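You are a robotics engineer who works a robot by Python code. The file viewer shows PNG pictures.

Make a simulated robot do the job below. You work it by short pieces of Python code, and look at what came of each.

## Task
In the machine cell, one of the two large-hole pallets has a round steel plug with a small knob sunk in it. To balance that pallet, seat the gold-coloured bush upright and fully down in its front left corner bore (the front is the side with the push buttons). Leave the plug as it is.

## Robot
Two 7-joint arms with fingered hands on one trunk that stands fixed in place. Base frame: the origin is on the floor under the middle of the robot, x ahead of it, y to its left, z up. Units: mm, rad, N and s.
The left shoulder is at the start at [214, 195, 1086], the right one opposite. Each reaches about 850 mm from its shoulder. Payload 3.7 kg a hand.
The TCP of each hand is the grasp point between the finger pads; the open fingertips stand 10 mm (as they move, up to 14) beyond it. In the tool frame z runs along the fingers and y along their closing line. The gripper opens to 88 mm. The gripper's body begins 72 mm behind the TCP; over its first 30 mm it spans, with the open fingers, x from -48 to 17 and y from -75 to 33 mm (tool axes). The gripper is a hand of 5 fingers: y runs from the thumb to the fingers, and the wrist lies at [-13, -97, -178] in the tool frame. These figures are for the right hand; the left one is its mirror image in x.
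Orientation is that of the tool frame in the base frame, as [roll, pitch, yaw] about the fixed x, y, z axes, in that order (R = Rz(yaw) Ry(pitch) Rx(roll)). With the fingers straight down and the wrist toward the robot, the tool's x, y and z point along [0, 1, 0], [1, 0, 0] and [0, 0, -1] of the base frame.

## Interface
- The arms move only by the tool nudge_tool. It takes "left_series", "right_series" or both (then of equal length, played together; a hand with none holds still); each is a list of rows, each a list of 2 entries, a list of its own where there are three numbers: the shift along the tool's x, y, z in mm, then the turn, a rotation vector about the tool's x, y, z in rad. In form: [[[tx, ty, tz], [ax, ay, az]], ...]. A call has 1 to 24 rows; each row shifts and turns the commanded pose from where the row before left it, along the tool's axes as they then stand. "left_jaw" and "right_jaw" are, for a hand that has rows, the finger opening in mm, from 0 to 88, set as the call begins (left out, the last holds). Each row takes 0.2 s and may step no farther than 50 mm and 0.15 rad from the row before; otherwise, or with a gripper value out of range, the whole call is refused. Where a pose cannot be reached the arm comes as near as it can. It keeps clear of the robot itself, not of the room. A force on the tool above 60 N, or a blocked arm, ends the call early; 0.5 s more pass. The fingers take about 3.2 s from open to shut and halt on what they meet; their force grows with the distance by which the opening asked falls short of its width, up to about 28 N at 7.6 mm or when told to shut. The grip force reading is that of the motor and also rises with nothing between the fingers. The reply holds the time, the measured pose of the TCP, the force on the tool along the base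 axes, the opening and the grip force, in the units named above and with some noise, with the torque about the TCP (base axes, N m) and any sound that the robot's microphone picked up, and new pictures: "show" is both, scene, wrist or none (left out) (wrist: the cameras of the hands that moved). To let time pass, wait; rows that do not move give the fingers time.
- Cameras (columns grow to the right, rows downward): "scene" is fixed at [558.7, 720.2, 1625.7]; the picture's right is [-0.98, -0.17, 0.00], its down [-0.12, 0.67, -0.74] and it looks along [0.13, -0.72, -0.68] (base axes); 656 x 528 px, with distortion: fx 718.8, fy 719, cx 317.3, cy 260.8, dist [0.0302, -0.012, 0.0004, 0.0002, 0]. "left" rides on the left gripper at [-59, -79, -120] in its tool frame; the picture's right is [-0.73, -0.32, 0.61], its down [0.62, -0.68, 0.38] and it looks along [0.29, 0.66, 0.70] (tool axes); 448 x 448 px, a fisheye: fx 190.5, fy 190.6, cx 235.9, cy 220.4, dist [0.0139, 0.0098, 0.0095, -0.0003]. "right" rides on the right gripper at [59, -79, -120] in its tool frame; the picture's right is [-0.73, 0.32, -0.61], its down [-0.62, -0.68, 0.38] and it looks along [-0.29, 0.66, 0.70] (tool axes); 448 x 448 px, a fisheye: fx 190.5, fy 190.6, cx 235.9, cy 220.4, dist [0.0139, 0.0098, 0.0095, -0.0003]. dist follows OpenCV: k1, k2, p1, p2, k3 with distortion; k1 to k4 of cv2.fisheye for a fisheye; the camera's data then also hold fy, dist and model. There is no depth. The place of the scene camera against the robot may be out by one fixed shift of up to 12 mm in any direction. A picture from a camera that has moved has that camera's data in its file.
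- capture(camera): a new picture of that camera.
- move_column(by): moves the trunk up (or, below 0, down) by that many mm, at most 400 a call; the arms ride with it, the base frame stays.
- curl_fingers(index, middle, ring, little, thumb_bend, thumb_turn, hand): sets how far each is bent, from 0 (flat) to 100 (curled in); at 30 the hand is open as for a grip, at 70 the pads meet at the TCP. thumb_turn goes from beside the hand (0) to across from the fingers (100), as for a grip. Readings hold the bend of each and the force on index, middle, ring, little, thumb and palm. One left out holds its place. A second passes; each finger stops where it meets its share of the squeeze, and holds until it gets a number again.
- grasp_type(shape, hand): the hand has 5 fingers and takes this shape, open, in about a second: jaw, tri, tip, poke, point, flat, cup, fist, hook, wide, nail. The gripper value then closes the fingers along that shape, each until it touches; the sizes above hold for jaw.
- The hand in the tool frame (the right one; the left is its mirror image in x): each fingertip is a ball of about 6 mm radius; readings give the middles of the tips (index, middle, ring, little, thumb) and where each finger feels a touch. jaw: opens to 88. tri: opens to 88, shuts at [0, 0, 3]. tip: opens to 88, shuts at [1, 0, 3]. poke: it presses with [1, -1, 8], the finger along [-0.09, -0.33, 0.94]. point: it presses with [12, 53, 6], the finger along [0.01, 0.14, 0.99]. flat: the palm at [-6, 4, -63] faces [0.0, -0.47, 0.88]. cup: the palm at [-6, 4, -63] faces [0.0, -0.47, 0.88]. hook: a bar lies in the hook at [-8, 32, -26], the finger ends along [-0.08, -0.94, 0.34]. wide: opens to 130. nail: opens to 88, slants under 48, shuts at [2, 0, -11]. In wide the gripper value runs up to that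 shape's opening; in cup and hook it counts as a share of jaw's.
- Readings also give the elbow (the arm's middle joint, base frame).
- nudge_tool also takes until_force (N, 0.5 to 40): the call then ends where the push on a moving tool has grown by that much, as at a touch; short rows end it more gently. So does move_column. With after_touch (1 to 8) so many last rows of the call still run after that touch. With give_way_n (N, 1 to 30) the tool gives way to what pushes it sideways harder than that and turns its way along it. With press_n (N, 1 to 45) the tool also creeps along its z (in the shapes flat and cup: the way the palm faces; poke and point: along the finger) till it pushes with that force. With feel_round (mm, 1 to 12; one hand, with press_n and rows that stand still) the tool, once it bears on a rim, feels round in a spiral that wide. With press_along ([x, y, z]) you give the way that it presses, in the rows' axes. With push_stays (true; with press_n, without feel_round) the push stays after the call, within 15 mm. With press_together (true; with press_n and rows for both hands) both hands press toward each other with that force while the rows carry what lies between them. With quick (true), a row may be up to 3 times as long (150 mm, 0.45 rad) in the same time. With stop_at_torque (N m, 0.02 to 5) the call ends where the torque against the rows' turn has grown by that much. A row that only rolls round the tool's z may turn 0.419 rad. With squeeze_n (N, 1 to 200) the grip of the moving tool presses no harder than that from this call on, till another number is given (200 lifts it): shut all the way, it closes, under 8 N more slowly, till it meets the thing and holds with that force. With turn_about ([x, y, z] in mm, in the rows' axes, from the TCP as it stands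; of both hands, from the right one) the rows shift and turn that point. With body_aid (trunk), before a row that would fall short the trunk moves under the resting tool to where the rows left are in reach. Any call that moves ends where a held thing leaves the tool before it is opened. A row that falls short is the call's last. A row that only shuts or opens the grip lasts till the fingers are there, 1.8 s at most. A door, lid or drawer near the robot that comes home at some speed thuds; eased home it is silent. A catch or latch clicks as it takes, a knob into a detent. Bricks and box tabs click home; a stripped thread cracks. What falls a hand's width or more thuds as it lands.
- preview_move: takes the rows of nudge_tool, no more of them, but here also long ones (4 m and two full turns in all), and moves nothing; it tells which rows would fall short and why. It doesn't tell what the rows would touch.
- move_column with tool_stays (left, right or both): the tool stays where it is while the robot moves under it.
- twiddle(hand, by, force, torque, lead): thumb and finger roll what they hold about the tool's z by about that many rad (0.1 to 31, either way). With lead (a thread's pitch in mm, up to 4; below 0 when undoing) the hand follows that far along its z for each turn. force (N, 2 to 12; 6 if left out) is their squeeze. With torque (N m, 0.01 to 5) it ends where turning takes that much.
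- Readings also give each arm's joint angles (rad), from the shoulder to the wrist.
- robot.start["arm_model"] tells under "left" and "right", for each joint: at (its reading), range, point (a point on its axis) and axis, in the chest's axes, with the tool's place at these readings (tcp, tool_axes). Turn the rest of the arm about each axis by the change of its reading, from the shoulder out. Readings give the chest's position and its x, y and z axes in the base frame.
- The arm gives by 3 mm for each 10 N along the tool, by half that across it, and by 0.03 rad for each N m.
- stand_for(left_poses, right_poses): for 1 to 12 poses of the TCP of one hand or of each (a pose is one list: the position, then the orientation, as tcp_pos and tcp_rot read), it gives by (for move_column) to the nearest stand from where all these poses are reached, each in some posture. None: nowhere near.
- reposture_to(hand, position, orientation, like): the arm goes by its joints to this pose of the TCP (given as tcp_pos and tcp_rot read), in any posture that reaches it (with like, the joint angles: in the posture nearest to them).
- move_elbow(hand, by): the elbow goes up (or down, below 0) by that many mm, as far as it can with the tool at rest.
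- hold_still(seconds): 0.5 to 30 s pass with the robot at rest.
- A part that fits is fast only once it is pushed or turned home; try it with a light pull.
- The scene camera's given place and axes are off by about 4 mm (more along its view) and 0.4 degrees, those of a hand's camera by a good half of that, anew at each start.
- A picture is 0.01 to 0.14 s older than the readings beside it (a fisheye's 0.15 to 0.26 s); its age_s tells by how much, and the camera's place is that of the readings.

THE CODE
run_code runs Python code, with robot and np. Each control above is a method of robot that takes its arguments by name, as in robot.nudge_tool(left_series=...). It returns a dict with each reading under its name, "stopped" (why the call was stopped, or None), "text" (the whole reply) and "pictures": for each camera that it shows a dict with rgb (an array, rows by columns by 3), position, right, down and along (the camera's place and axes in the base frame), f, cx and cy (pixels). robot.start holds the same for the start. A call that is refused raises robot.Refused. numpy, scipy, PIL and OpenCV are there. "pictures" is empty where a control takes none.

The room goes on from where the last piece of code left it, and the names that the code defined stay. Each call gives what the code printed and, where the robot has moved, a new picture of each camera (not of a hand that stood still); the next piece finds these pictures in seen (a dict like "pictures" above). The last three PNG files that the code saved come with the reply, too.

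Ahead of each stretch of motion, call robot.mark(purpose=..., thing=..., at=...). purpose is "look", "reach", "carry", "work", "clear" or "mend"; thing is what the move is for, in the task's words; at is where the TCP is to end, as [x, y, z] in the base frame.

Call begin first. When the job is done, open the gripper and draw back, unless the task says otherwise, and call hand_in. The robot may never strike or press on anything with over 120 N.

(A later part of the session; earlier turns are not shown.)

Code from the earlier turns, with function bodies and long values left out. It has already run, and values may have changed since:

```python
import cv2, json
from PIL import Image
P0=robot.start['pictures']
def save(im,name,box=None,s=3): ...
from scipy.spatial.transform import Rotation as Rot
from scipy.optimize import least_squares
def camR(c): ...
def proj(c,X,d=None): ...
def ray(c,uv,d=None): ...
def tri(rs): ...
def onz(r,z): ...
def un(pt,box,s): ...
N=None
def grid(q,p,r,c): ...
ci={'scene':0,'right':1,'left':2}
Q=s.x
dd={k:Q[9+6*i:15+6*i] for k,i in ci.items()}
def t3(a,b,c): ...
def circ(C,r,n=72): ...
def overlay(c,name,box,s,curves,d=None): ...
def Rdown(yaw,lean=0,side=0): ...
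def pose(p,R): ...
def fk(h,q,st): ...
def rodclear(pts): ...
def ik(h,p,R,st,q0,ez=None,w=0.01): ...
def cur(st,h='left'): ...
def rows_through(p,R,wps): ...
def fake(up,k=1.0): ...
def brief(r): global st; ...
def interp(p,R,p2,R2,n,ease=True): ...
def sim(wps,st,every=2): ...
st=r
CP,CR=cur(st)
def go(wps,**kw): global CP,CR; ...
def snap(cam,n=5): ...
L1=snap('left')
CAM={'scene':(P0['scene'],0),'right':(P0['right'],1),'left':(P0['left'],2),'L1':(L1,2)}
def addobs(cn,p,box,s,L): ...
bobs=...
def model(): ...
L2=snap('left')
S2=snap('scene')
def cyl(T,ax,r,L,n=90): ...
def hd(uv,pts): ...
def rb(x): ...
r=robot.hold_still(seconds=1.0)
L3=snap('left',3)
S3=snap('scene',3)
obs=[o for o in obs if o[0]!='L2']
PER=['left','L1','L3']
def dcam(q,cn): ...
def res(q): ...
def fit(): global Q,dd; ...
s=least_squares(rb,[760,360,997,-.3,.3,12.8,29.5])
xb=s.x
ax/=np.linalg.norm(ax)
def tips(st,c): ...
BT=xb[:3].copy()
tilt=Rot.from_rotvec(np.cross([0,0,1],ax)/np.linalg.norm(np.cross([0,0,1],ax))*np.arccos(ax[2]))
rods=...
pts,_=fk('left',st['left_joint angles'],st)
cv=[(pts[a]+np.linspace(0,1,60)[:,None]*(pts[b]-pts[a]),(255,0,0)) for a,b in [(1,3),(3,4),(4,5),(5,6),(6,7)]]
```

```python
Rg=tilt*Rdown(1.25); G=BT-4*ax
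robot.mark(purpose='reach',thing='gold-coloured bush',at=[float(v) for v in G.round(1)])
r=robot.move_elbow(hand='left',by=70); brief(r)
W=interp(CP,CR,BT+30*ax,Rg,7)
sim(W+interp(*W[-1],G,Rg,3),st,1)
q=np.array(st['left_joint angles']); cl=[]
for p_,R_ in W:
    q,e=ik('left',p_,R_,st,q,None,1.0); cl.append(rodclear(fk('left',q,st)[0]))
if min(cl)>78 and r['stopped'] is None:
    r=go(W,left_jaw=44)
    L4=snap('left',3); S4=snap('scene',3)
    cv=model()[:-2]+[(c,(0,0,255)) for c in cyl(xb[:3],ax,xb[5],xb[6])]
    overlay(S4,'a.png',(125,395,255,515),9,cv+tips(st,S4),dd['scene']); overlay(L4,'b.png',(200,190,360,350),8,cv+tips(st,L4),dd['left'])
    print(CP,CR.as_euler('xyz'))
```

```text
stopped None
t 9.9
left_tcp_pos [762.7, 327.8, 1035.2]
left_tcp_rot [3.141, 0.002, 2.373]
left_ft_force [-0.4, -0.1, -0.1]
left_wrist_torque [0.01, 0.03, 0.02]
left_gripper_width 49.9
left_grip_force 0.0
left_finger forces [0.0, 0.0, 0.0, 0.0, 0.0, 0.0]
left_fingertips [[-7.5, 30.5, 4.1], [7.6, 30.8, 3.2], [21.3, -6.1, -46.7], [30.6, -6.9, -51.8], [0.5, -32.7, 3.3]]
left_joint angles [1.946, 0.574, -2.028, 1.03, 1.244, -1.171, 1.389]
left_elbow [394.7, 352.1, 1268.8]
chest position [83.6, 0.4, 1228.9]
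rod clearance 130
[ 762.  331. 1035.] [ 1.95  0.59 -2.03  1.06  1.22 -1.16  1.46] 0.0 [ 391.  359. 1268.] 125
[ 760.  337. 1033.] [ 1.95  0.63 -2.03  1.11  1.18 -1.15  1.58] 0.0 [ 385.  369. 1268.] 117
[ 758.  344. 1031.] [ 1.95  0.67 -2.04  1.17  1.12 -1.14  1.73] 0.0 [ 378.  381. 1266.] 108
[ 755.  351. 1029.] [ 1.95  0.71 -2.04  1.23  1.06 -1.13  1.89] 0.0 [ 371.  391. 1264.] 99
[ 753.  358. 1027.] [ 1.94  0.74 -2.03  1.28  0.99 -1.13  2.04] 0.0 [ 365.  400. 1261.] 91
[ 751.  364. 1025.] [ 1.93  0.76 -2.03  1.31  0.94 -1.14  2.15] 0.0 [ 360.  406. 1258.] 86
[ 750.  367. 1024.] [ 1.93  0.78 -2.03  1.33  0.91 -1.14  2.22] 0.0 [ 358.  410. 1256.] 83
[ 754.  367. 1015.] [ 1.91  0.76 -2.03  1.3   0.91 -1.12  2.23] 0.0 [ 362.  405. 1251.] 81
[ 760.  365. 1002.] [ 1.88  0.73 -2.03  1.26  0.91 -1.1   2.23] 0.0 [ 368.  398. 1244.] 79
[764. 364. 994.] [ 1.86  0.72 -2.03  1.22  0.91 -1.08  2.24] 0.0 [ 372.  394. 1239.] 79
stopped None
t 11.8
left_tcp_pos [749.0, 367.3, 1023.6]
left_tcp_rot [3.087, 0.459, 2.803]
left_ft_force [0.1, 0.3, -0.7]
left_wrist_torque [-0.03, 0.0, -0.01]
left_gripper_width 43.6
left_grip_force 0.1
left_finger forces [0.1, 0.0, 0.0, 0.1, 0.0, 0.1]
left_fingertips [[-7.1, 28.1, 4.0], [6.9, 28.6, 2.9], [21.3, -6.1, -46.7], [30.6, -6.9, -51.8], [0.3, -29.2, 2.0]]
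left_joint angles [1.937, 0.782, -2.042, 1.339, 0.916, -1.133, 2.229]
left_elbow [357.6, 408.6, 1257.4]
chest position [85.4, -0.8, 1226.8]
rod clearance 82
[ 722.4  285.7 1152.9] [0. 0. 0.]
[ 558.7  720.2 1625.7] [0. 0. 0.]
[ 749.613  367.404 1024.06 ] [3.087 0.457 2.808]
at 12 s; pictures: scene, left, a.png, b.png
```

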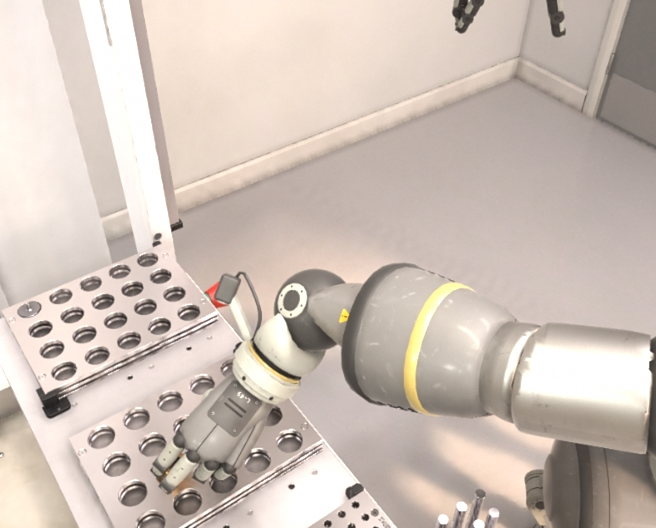

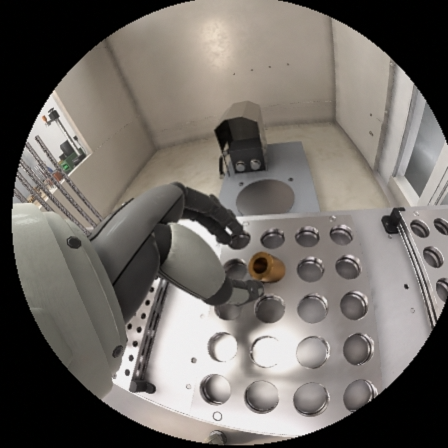

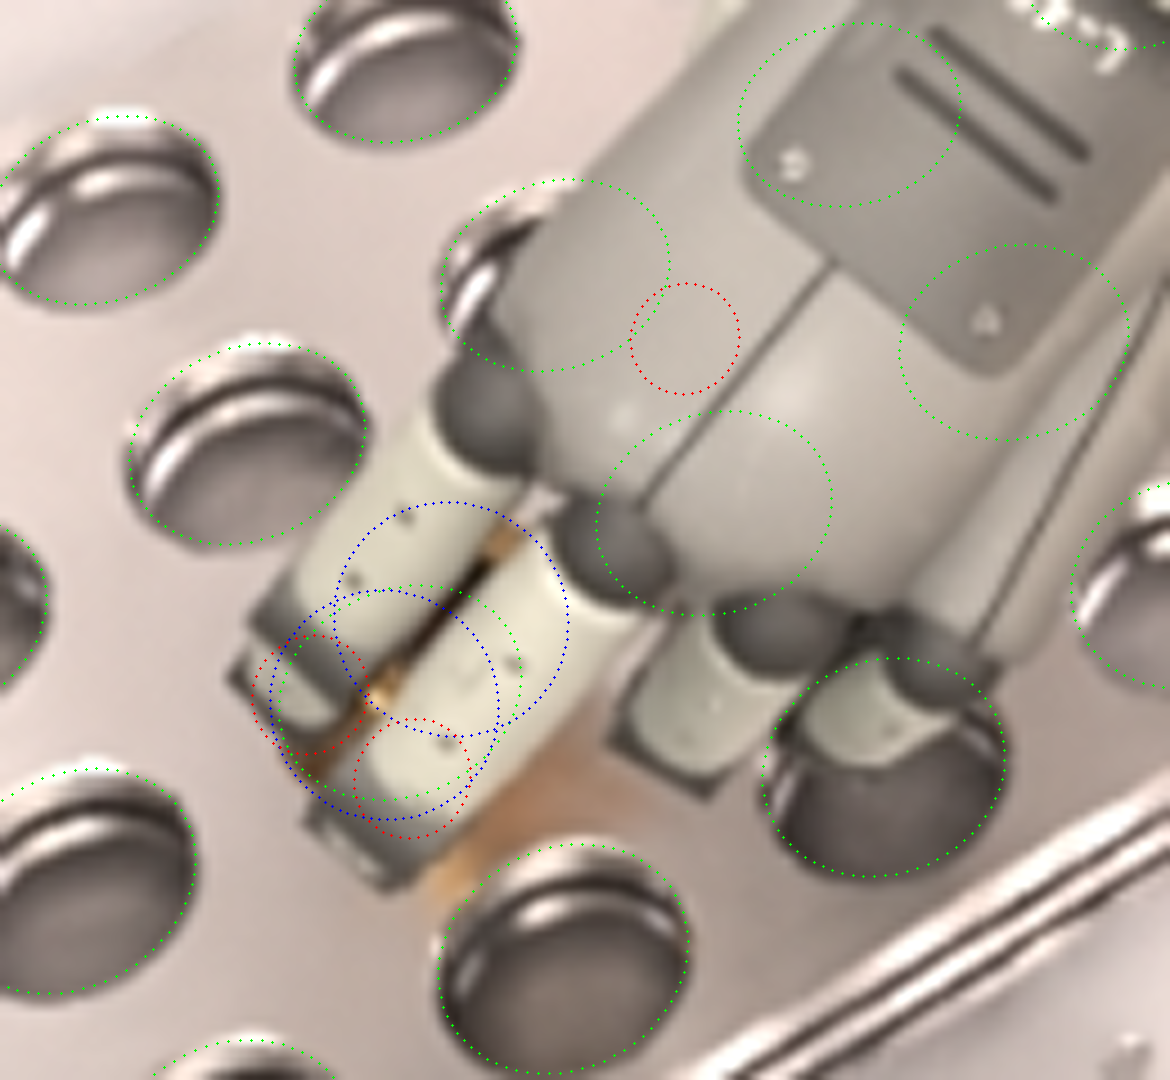

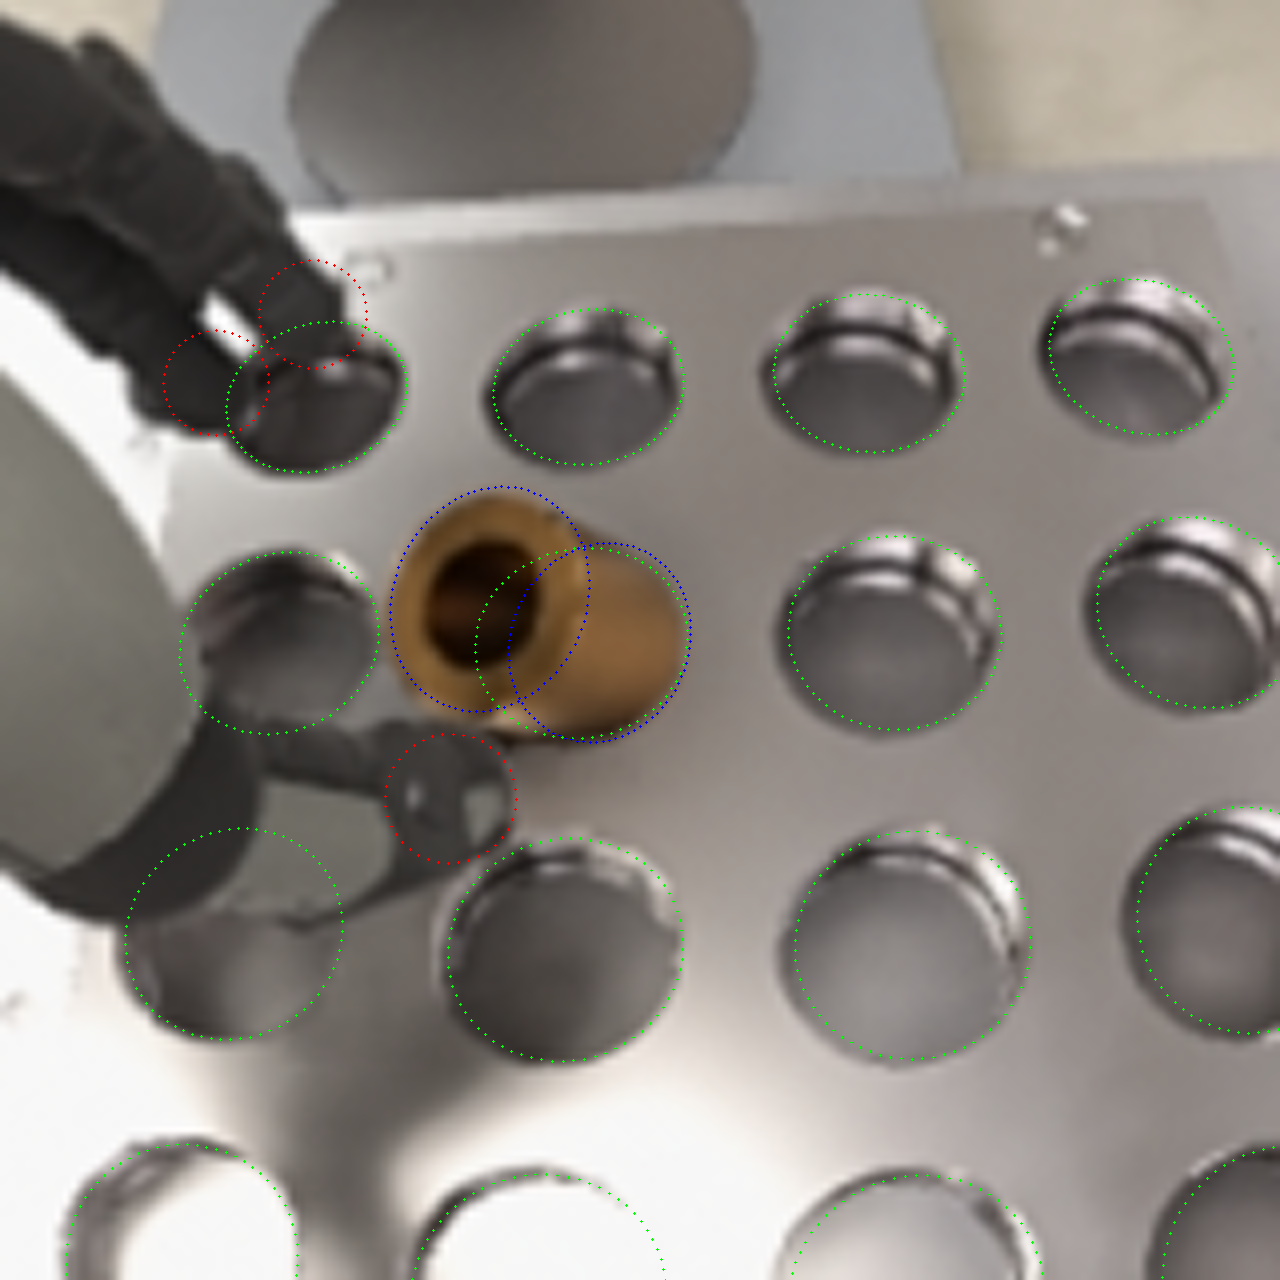

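```python
G=BT-4.5*ax
robot.mark(purpose='reach',thing='gold-coloured bush',at=[float(v) for v in G.round(1)])
r=go(interp(CP,CR,G,Rg,5),until_force=5)
if r['stopped'] is None:
    r=go([(CP,CR)],left_jaw=0,squeeze_n=16); print(r['text'])
L5=snap('left',3); S5=snap('scene',3)
cv=model()[:-2]+[(c,(0,0,255)) for c in cyl(xb[:3],ax,xb[5],xb[6])]
overlay(S5,'a.png',(125,405,255,525),9,cv+tips(st,S5),dd['scene']); overlay(L5,'b.png',(190,200,310,320),10,cv+tips(st,L5),dd['left'])
```

```text
stopped None
t 13.7
left_tcp_pos [764.8, 365.5, 993.1]
left_tcp_rot [3.087, 0.457, 2.811]
left_ft_force [0.5, 0.4, -0.2]
left_wrist_torque [-0.01, -0.02, -0.01]
left_gripper_width 43.6
left_grip_force 0.0
left_finger forces [0.0, 0.0, 0.1, 0.0, 0.0, 0.0]
left_fingertips [[-7.1, 28.1, 4.0], [6.9, 28.6, 2.9], [21.3, -6.1, -46.7], [30.6, -6.9, -51.8], [0.3, -29.2, 2.0]]
left_joint angles [1.855, 0.717, -2.028, 1.225, 0.904, -1.082, 2.239]
left_elbow [371.9, 391.5, 1237.3]
chest position [85.4, -0.7, 1226.8]
rod clearance 79
stopped None
t 15.4
left_tcp_pos [764.9, 365.4, 992.9]
left_tcp_rot [3.087, 0.457, 2.811]
left_ft_force [-0.1, -0.3, -0.5]
left_wrist_torque [0.01, 0.02, -0.05]
left_gripper_width 17.6
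left_grip_force 16.1
left_finger forces [7.2, 6.8, 0.1, 0.0, 14.9, 0.1]
left_fingertips [[-7.6, 13.2, 3.0], [8.3, 14.3, 3.5], [19.8, -6.3, -49.1], [30.8, -7.0, -54.6], [-0.2, -17.4, 1.5]]
left_joint angles [1.855, 0.717, -2.028, 1.225, 0.904, -1.082, 2.239]
left_elbow [373.5, 393.6, 1235.4]
chest position [85.5, -0.7, 1226.8]
rod clearance 79
t: 15.4
left_tcp_pos: [764.9, 365.4, 992.9]
left_tcp_rot: [3.087, 0.457, 2.811]
left_ft_force: [-0.1, -0.3, -0.5]
left_mean force: [0.18, 0.01, 0.13]
left_wrist_torque: [0.01, 0.02, -0.05]
left_gripper_width: 17.6
left_grip_force: 16.1
left_shape: tri
left_bend: [63.0, 62.0, 98.0, 99.0, 60.0, 100.0]
left_finger forces: [7.2, 6.8, 0.1, 0.0, 14.9, 0.1]
left_fingertips: [[-7.6, 13.2, 3.0], [8.3, 14.3, 3.5], [19.8, -6.3, -49.1], [30.8, -7.0, -54.6], [-0.2, -17.4, 1.5]]
left_touch: [[-6.2, 10.0, 3.3], [8.1, 12.0, 3.2], -, -, [0.1, -13.2, 2.8]]
left_joint angles: [1.855, 0.717, -2.028, 1.225, 0.904, -1.082, 2.239]
left_elbow: [373.5, 393.6, 1235.4]
right_tcp_pos: [478.7, -20.0, 1306.1]
right_tcp_rot: [-3.137, 0.002, 1.571]
right_ft_force: [-0.5, 0.1, 0.4]
right_mean force: [0.08, -0.05, 0.07]
right_wrist_torque: [0.02, 0.01, 0.01]
right_gripper_width: 87.9
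right_grip_force: 0.0
right_shape: jaw
right_bend: [30.0, 30.0, 30.0, 30.0, 30.0, 97.0]
right_finger forces: [0.1, 0.0, 0.0, 0.0, 0.1, 0.0]
right_fingertips: [[5.1, 49.5, 2.1], [-8.7, 49.7, 2.8], [-22.8, 49.7, 0.8], [-35.9, 48.6, -15.8], [0.0, -50.1, 1.4]]
right_joint angles: [2.169, 0.452, -1.178, 1.932, -1.667, 1.915, -1.723]
right_elbow: [383.5, -314.5, 1357.8]
left joints allow a turn about the tool's z of: [2.443, -1.047]
trunk travel left (down, up): [-243.0, 173.0]
chest position: [85.5, -0.7, 1226.8]
chest axes: [[0.983, 0.0, -0.1835], [0.0, 1.0, 0.0], [0.1835, 0.0, 0.983]]
[ 739.8  282.3 1122. ] [0. 0. 0.]
[ 558.7  720.2 1625.7] [0. 0. 0.]
at 15 s; pictures: scene, left, a.png, b.png
```

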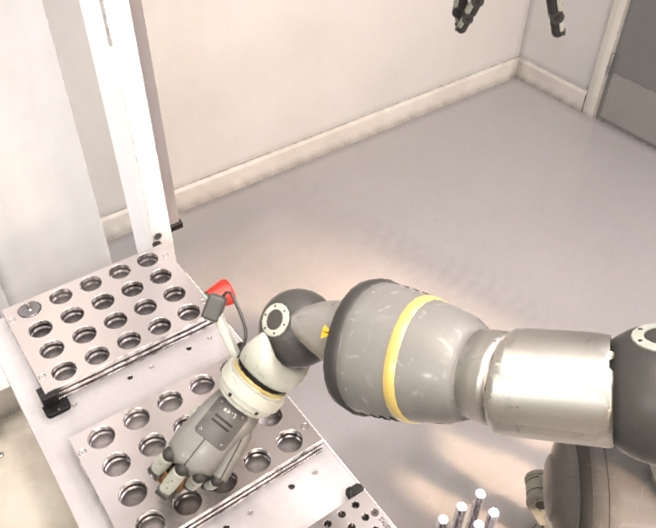

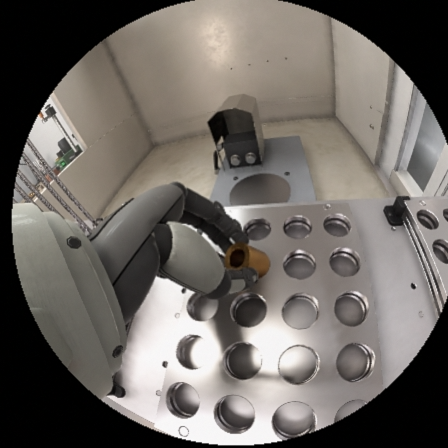

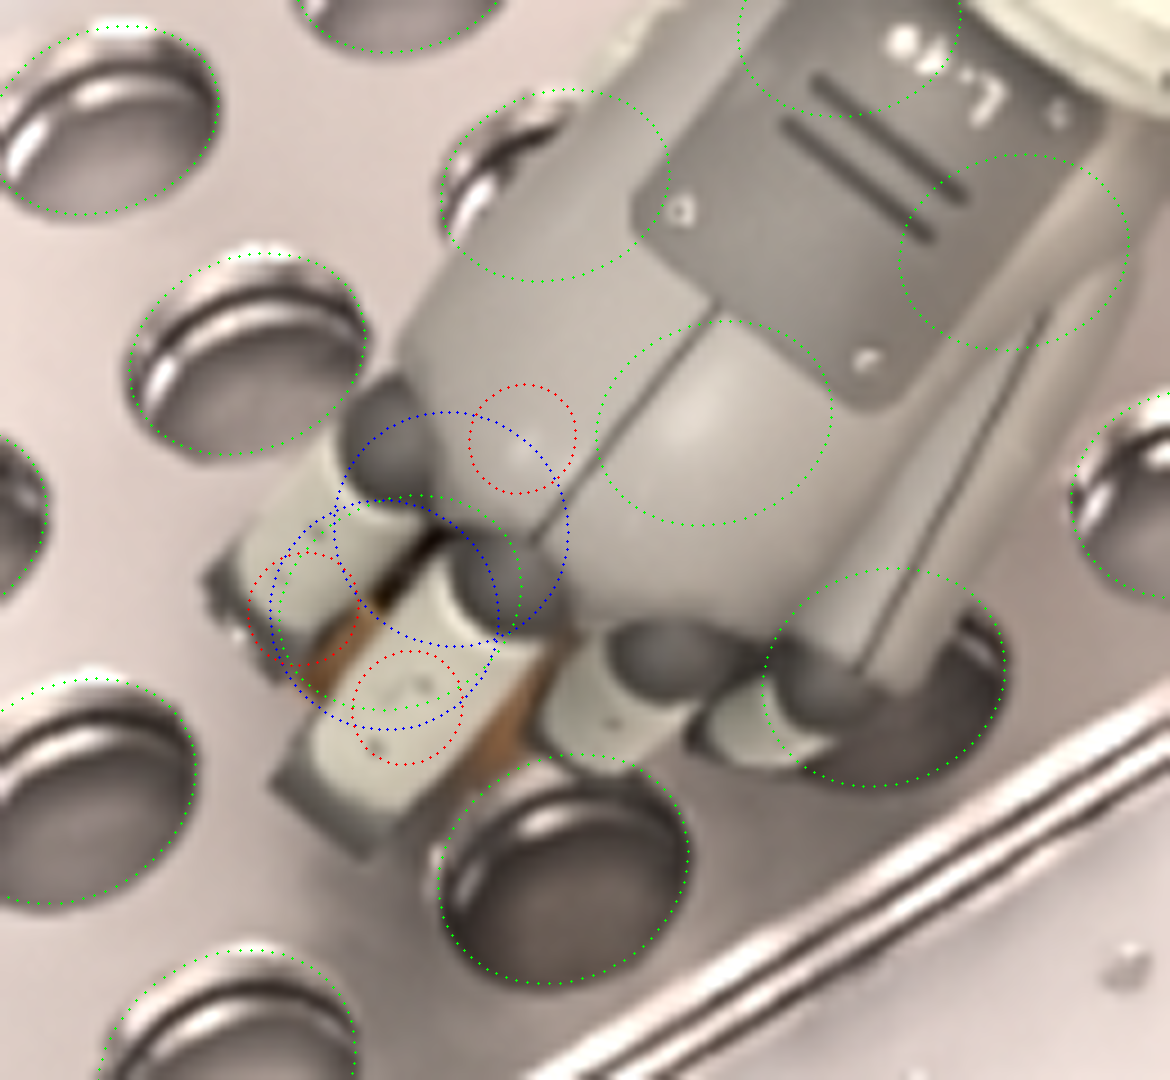

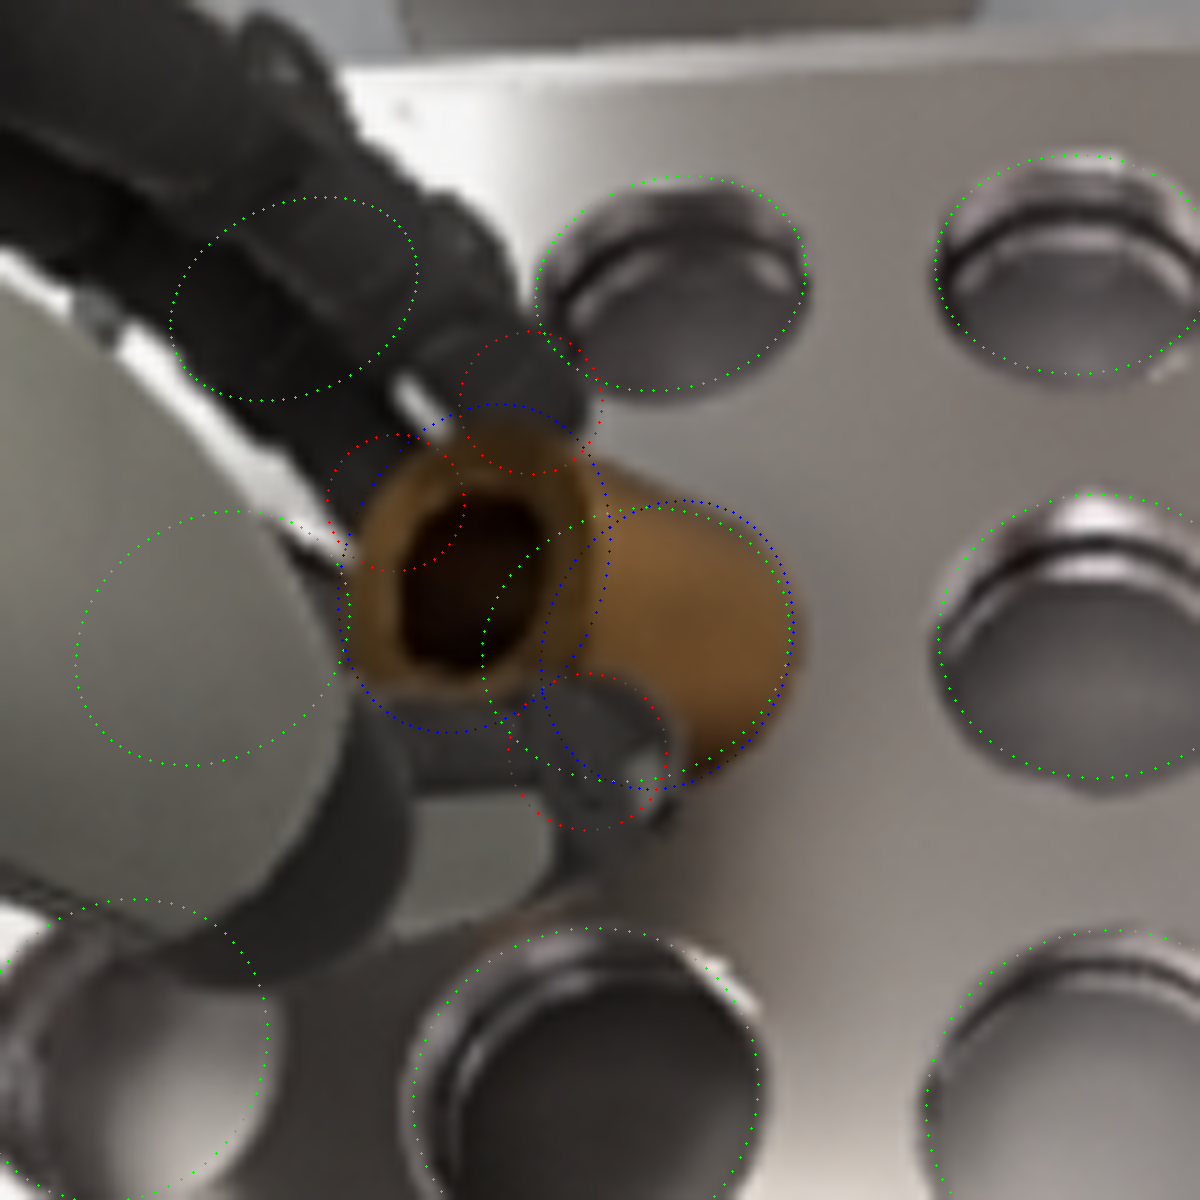

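```python
H=grid(Q,0,3,0); print('target',H)
up=(ax+[0,0,1]); up/=np.linalg.norm(up)
W1=interp(CP,CR,CP+18*up,CR,3,ease=False)
Rt=Rdown(0.2)
W2=interp(*W1[-1],H+[0,0,47],Rt,15)
n=len(W2); W2=[(p_+[0,0,28*np.sin(np.pi*(i+1)/n)],R_) for i,(p_,R_) in enumerate(W2)]
sim(W1+W2+[(H+[0,0,8],Rt)],st,1)
pv=robot.preview_move(left_series=rows_through(CP,CR,W1+W2+[(H+[0,0,8],Rt)]))['text']; print(pv)
if pv.startswith('every row'):
    robot.mark(purpose='carry',thing='gold-coloured bush',at=[float(v) for v in (H+[0,0,11]).round(1)])
    r=go(W1,until_force=7)
    if r['stopped'] is None:
        r=go(W2)
        L6=snap('left',3); S6=snap('scene',3)
        p,R=cur(st); cv=model()[:-2]+[(c,(0,0,255)) for c in cyl(p+R.apply([0,-.5,-4.5]),R.apply([0,0,-1]),13,29.3)]
        overlay(S6,'a.png',(130,230,250,340),10,cv+tips(st,S6),dd['scene']); overlay(L6,'b.png',(200,200,330,330),10,cv+tips(st,L6),dd['left'])
```

```text
target [822.284 141.7   974.98 ]
[763. 364. 999.] [ 1.87  0.73 -2.03  1.25  0.91 -1.09  2.23] 0.0 [ 371.  397. 1241.] 79
[ 762.  365. 1005.] [ 1.88  0.74 -2.03  1.26  0.91 -1.1   2.23] 0.0 [ 369.  398. 1244.] 80
[ 761.  365. 1011.] [ 1.9   0.75 -2.02  1.27  0.91 -1.11  2.22] 0.0 [ 367.  400. 1247.] 81
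[ 763.  358. 1017.] [ 1.91  0.74 -2.02  1.27  0.93 -1.11  2.18] 0.0 [ 369.  398. 1250.] 85
[ 765.  348. 1023.] [ 1.92  0.72 -2.02  1.27  0.94 -1.11  2.13] 0.0 [ 371.  394. 1254.] 91
[ 769.  334. 1029.] [ 1.93  0.7  -2.02  1.27  0.96 -1.1   2.06] 0.0 [ 374.  389. 1257.] 99
[ 773.  319. 1034.] [ 1.94  0.68 -2.02  1.25  0.98 -1.08  1.98] 0.0 [ 379.  382. 1261.] 108
[ 778.  301. 1038.] [ 1.94  0.65 -2.01  1.24  1.01 -1.07  1.89] 0.0 [ 384.  374. 1263.] 117
[ 783.  283. 1041.] [ 1.95  0.61 -2.01  1.21  1.05 -1.05  1.79] 0.0 [ 390.  364. 1265.] 128
[ 789.  263. 1044.] [ 1.95  0.57 -2.    1.17  1.08 -1.03  1.68] 0.0 [ 396.  352. 1267.] 138
[ 794.  244. 1045.] [ 1.94  0.53 -1.99  1.13  1.13 -1.01  1.57] 0.0 [ 403.  339. 1266.] 149
[ 800.  224. 1044.] [ 1.93  0.48 -1.98  1.07  1.17 -0.99  1.44] 0.0 [ 410.  325. 1265.] 159
[ 805.  205. 1043.] [ 1.92  0.44 -1.96  1.01  1.22 -0.98  1.32] 0.0 [ 416.  310. 1262.] 170
[ 809.  188. 1040.] [ 1.9   0.39 -1.95  0.95  1.26 -0.97  1.2 ] 0.0 [ 422.  294. 1257.] 182
[ 814.  172. 1037.] [ 1.88  0.34 -1.93  0.88  1.3  -0.96  1.08] 0.0 [ 427.  278. 1252.] 193
[ 817.  159. 1032.] [ 1.86  0.29 -1.91  0.8   1.34 -0.95  0.97] 0.0 [ 431.  263. 1246.] 204
[ 820.  149. 1027.] [ 1.84  0.25 -1.9   0.74  1.36 -0.95  0.88] 0.0 [ 434.  249. 1240.] 215
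[ 822.  142. 1022.] [ 1.82  0.22 -1.88  0.69  1.38 -0.94  0.82] 0.0 [ 436.  238. 1235.] 223
[822. 142. 983.] [ 1.76  0.2  -1.9   0.65  1.36 -0.88  0.84] 0.0 [ 437.  233. 1213.] 224
every row is in reach
left fingertips at the last pose, as now bent (base frame): [[837.0, 136.0, 979.0], [836.0, 152.0, 979.0], [813.0, 161.0, 1032.0], [810.0, 170.0, 1037.0], [806.0, 138.0, 980.0]]
stopped None
t 16.6
left_tcp_pos [761.5, 364.9, 1009.8]
left_tcp_rot [3.087, 0.457, 2.811]
left_ft_force [-0.3, 0.7, -0.7]
left_wrist_torque [-0.01, 0.0, -0.02]
left_gripper_width 17.4
left_grip_force 16.3
left_finger forces [8.7, 7.5, 0.1, 0.0, 14.9, 0.0]
left_fingertips [[-9.1, 12.1, 3.0], [7.8, 13.8, 2.6], [20.6, -3.6, -55.1], [31.0, -5.5, -59.4], [-0.2, -17.4, 1.5]]
left_joint angles [1.908, 0.735, -2.053, 1.267, 0.927, -1.103, 2.234]
left_elbow [370.6, 397.3, 1249.2]
chest position [85.7, -0.7, 1226.6]
rod clearance 83
stopped None
t 20.3
left_tcp_pos [822.3, 140.4, 1021.4]
left_tcp_rot [-3.141, -0.003, 1.772]
left_ft_force [0.0, 0.7, -0.6]
left_wrist_torque [0.0, 0.03, 0.01]
left_gripper_width 17.1
left_grip_force 15.8
left_finger forces [9.4, 8.5, 0.0, 0.1, 15.5, 0.0]
left_fingertips [[-7.1, 13.1, 2.9], [7.6, 14.3, 3.4], [20.6, -3.6, -55.1], [30.4, -3.9, -58.9], [-1.6, -18.0, 2.0]]
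left_joint angles [1.822, 0.209, -1.909, 0.679, 1.401, -0.93, 0.824]
left_elbow [434.9, 236.9, 1236.5]
chest position [85.7, -0.8, 1226.5]
rod clearance 226
[ 756.6   67.3 1140.4] [0. 0. 0.]
[ 558.7  720.2 1625.7] [0. 0. 0.]
at 20 s; pictures: scene, left, a.png, b.png
```

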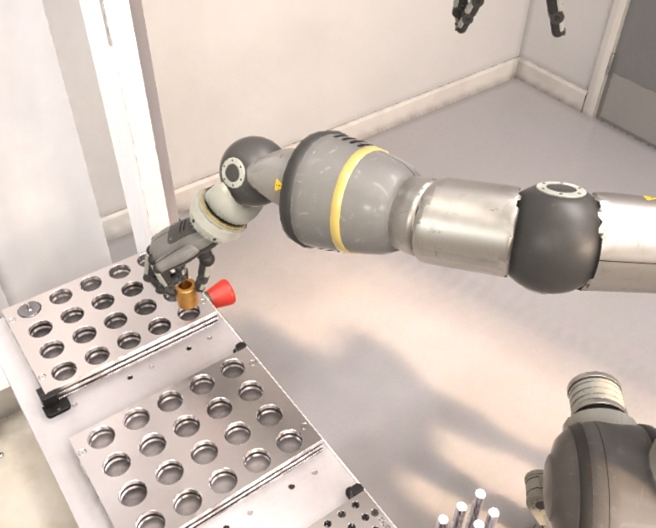

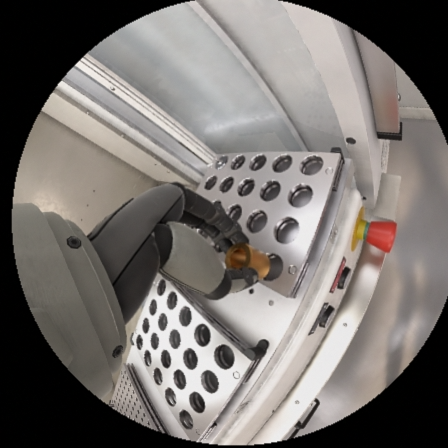

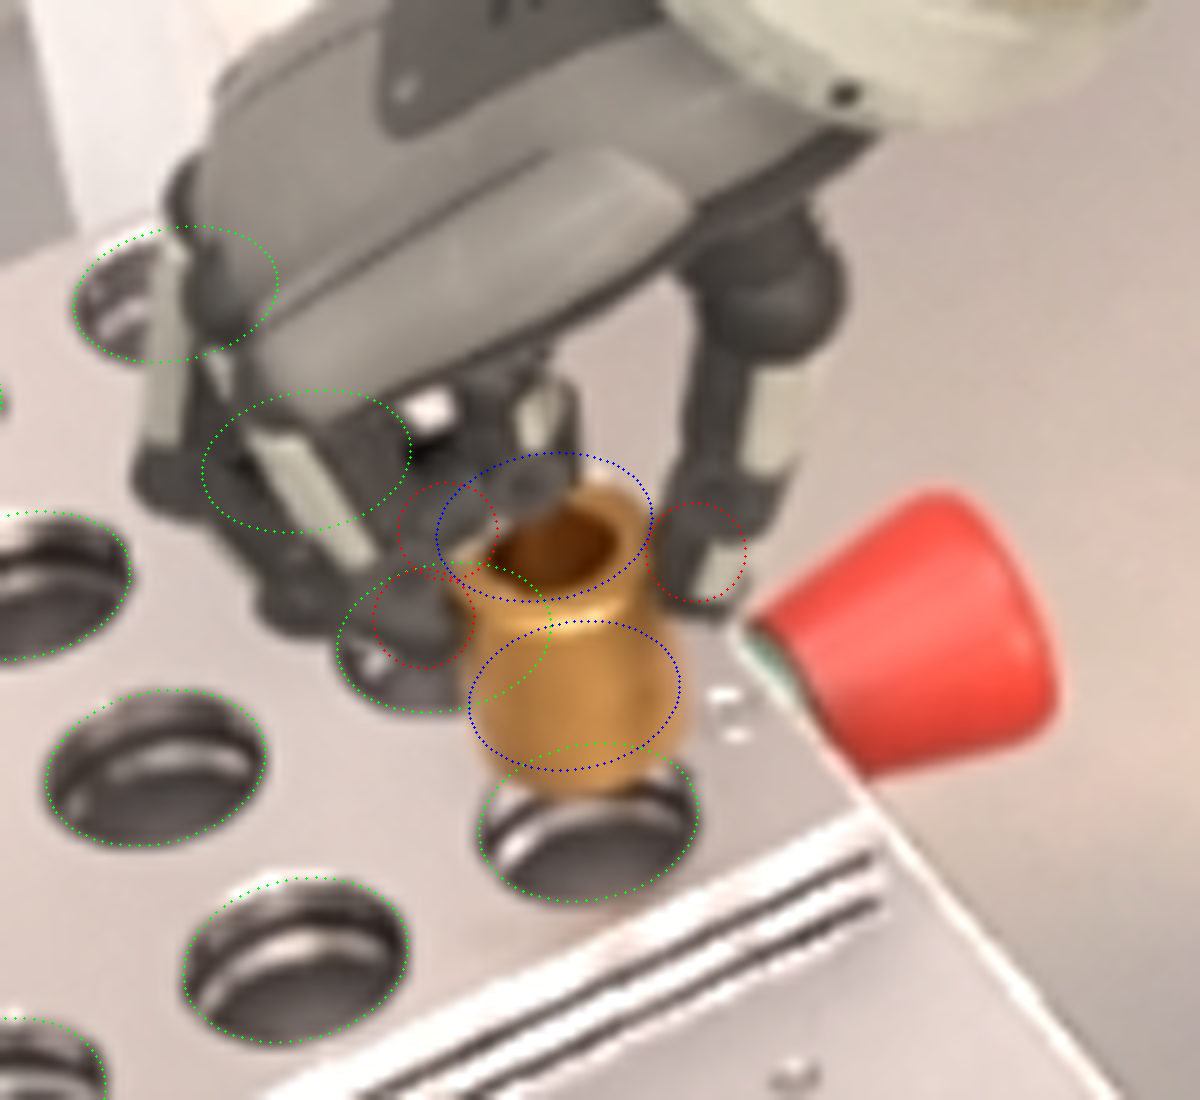

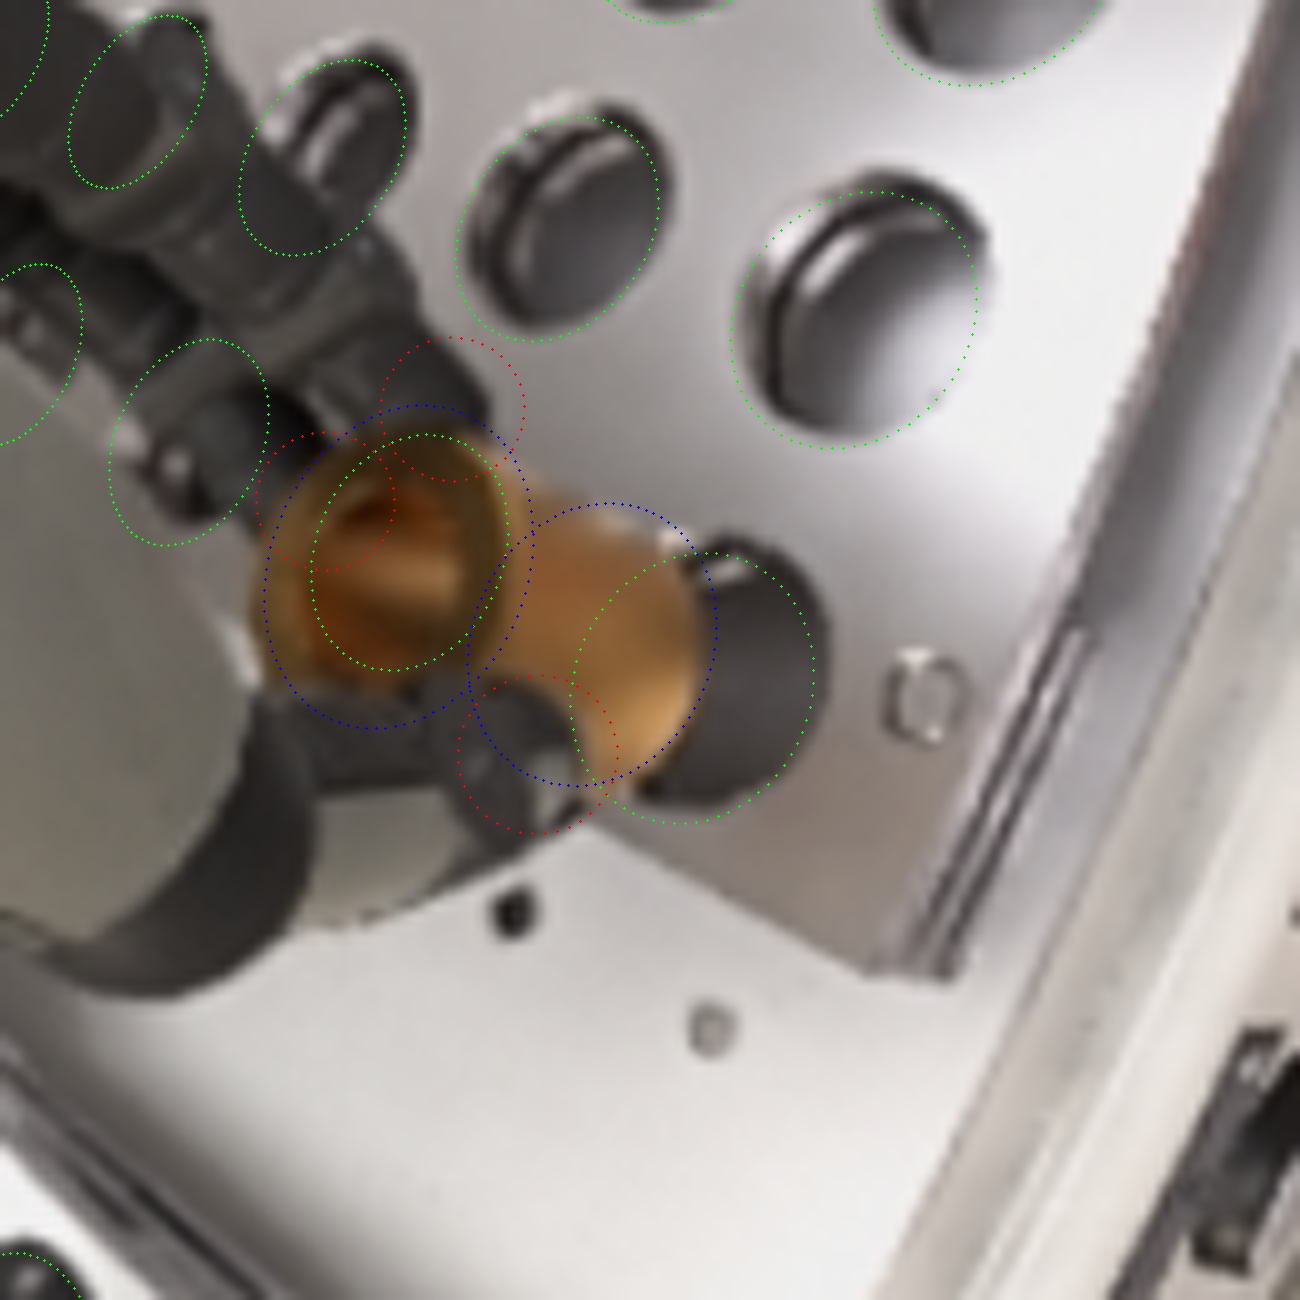

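```python
save(L6['rgb'],'a.png',(195,140,345,300),8)
save(L6['rgb'],'b.png',(130,275,270,425),8)
g=(255*(L6['rgb']/255.)**0.65).astype(np.uint8)
im=np.hstack([cv2.resize(g[230:290,218:288],None,fx=12,fy=12,interpolation=cv2.INTER_CUBIC),cv2.resize(S6['rgb'][268:328,162:212],None,fx=12,fy=12,interpolation=cv2.INTER_CUBIC)])
Image.fromarray(im).save('c.png')
```

```text
at 20 s; pictures: a.png, b.png, c.png
```

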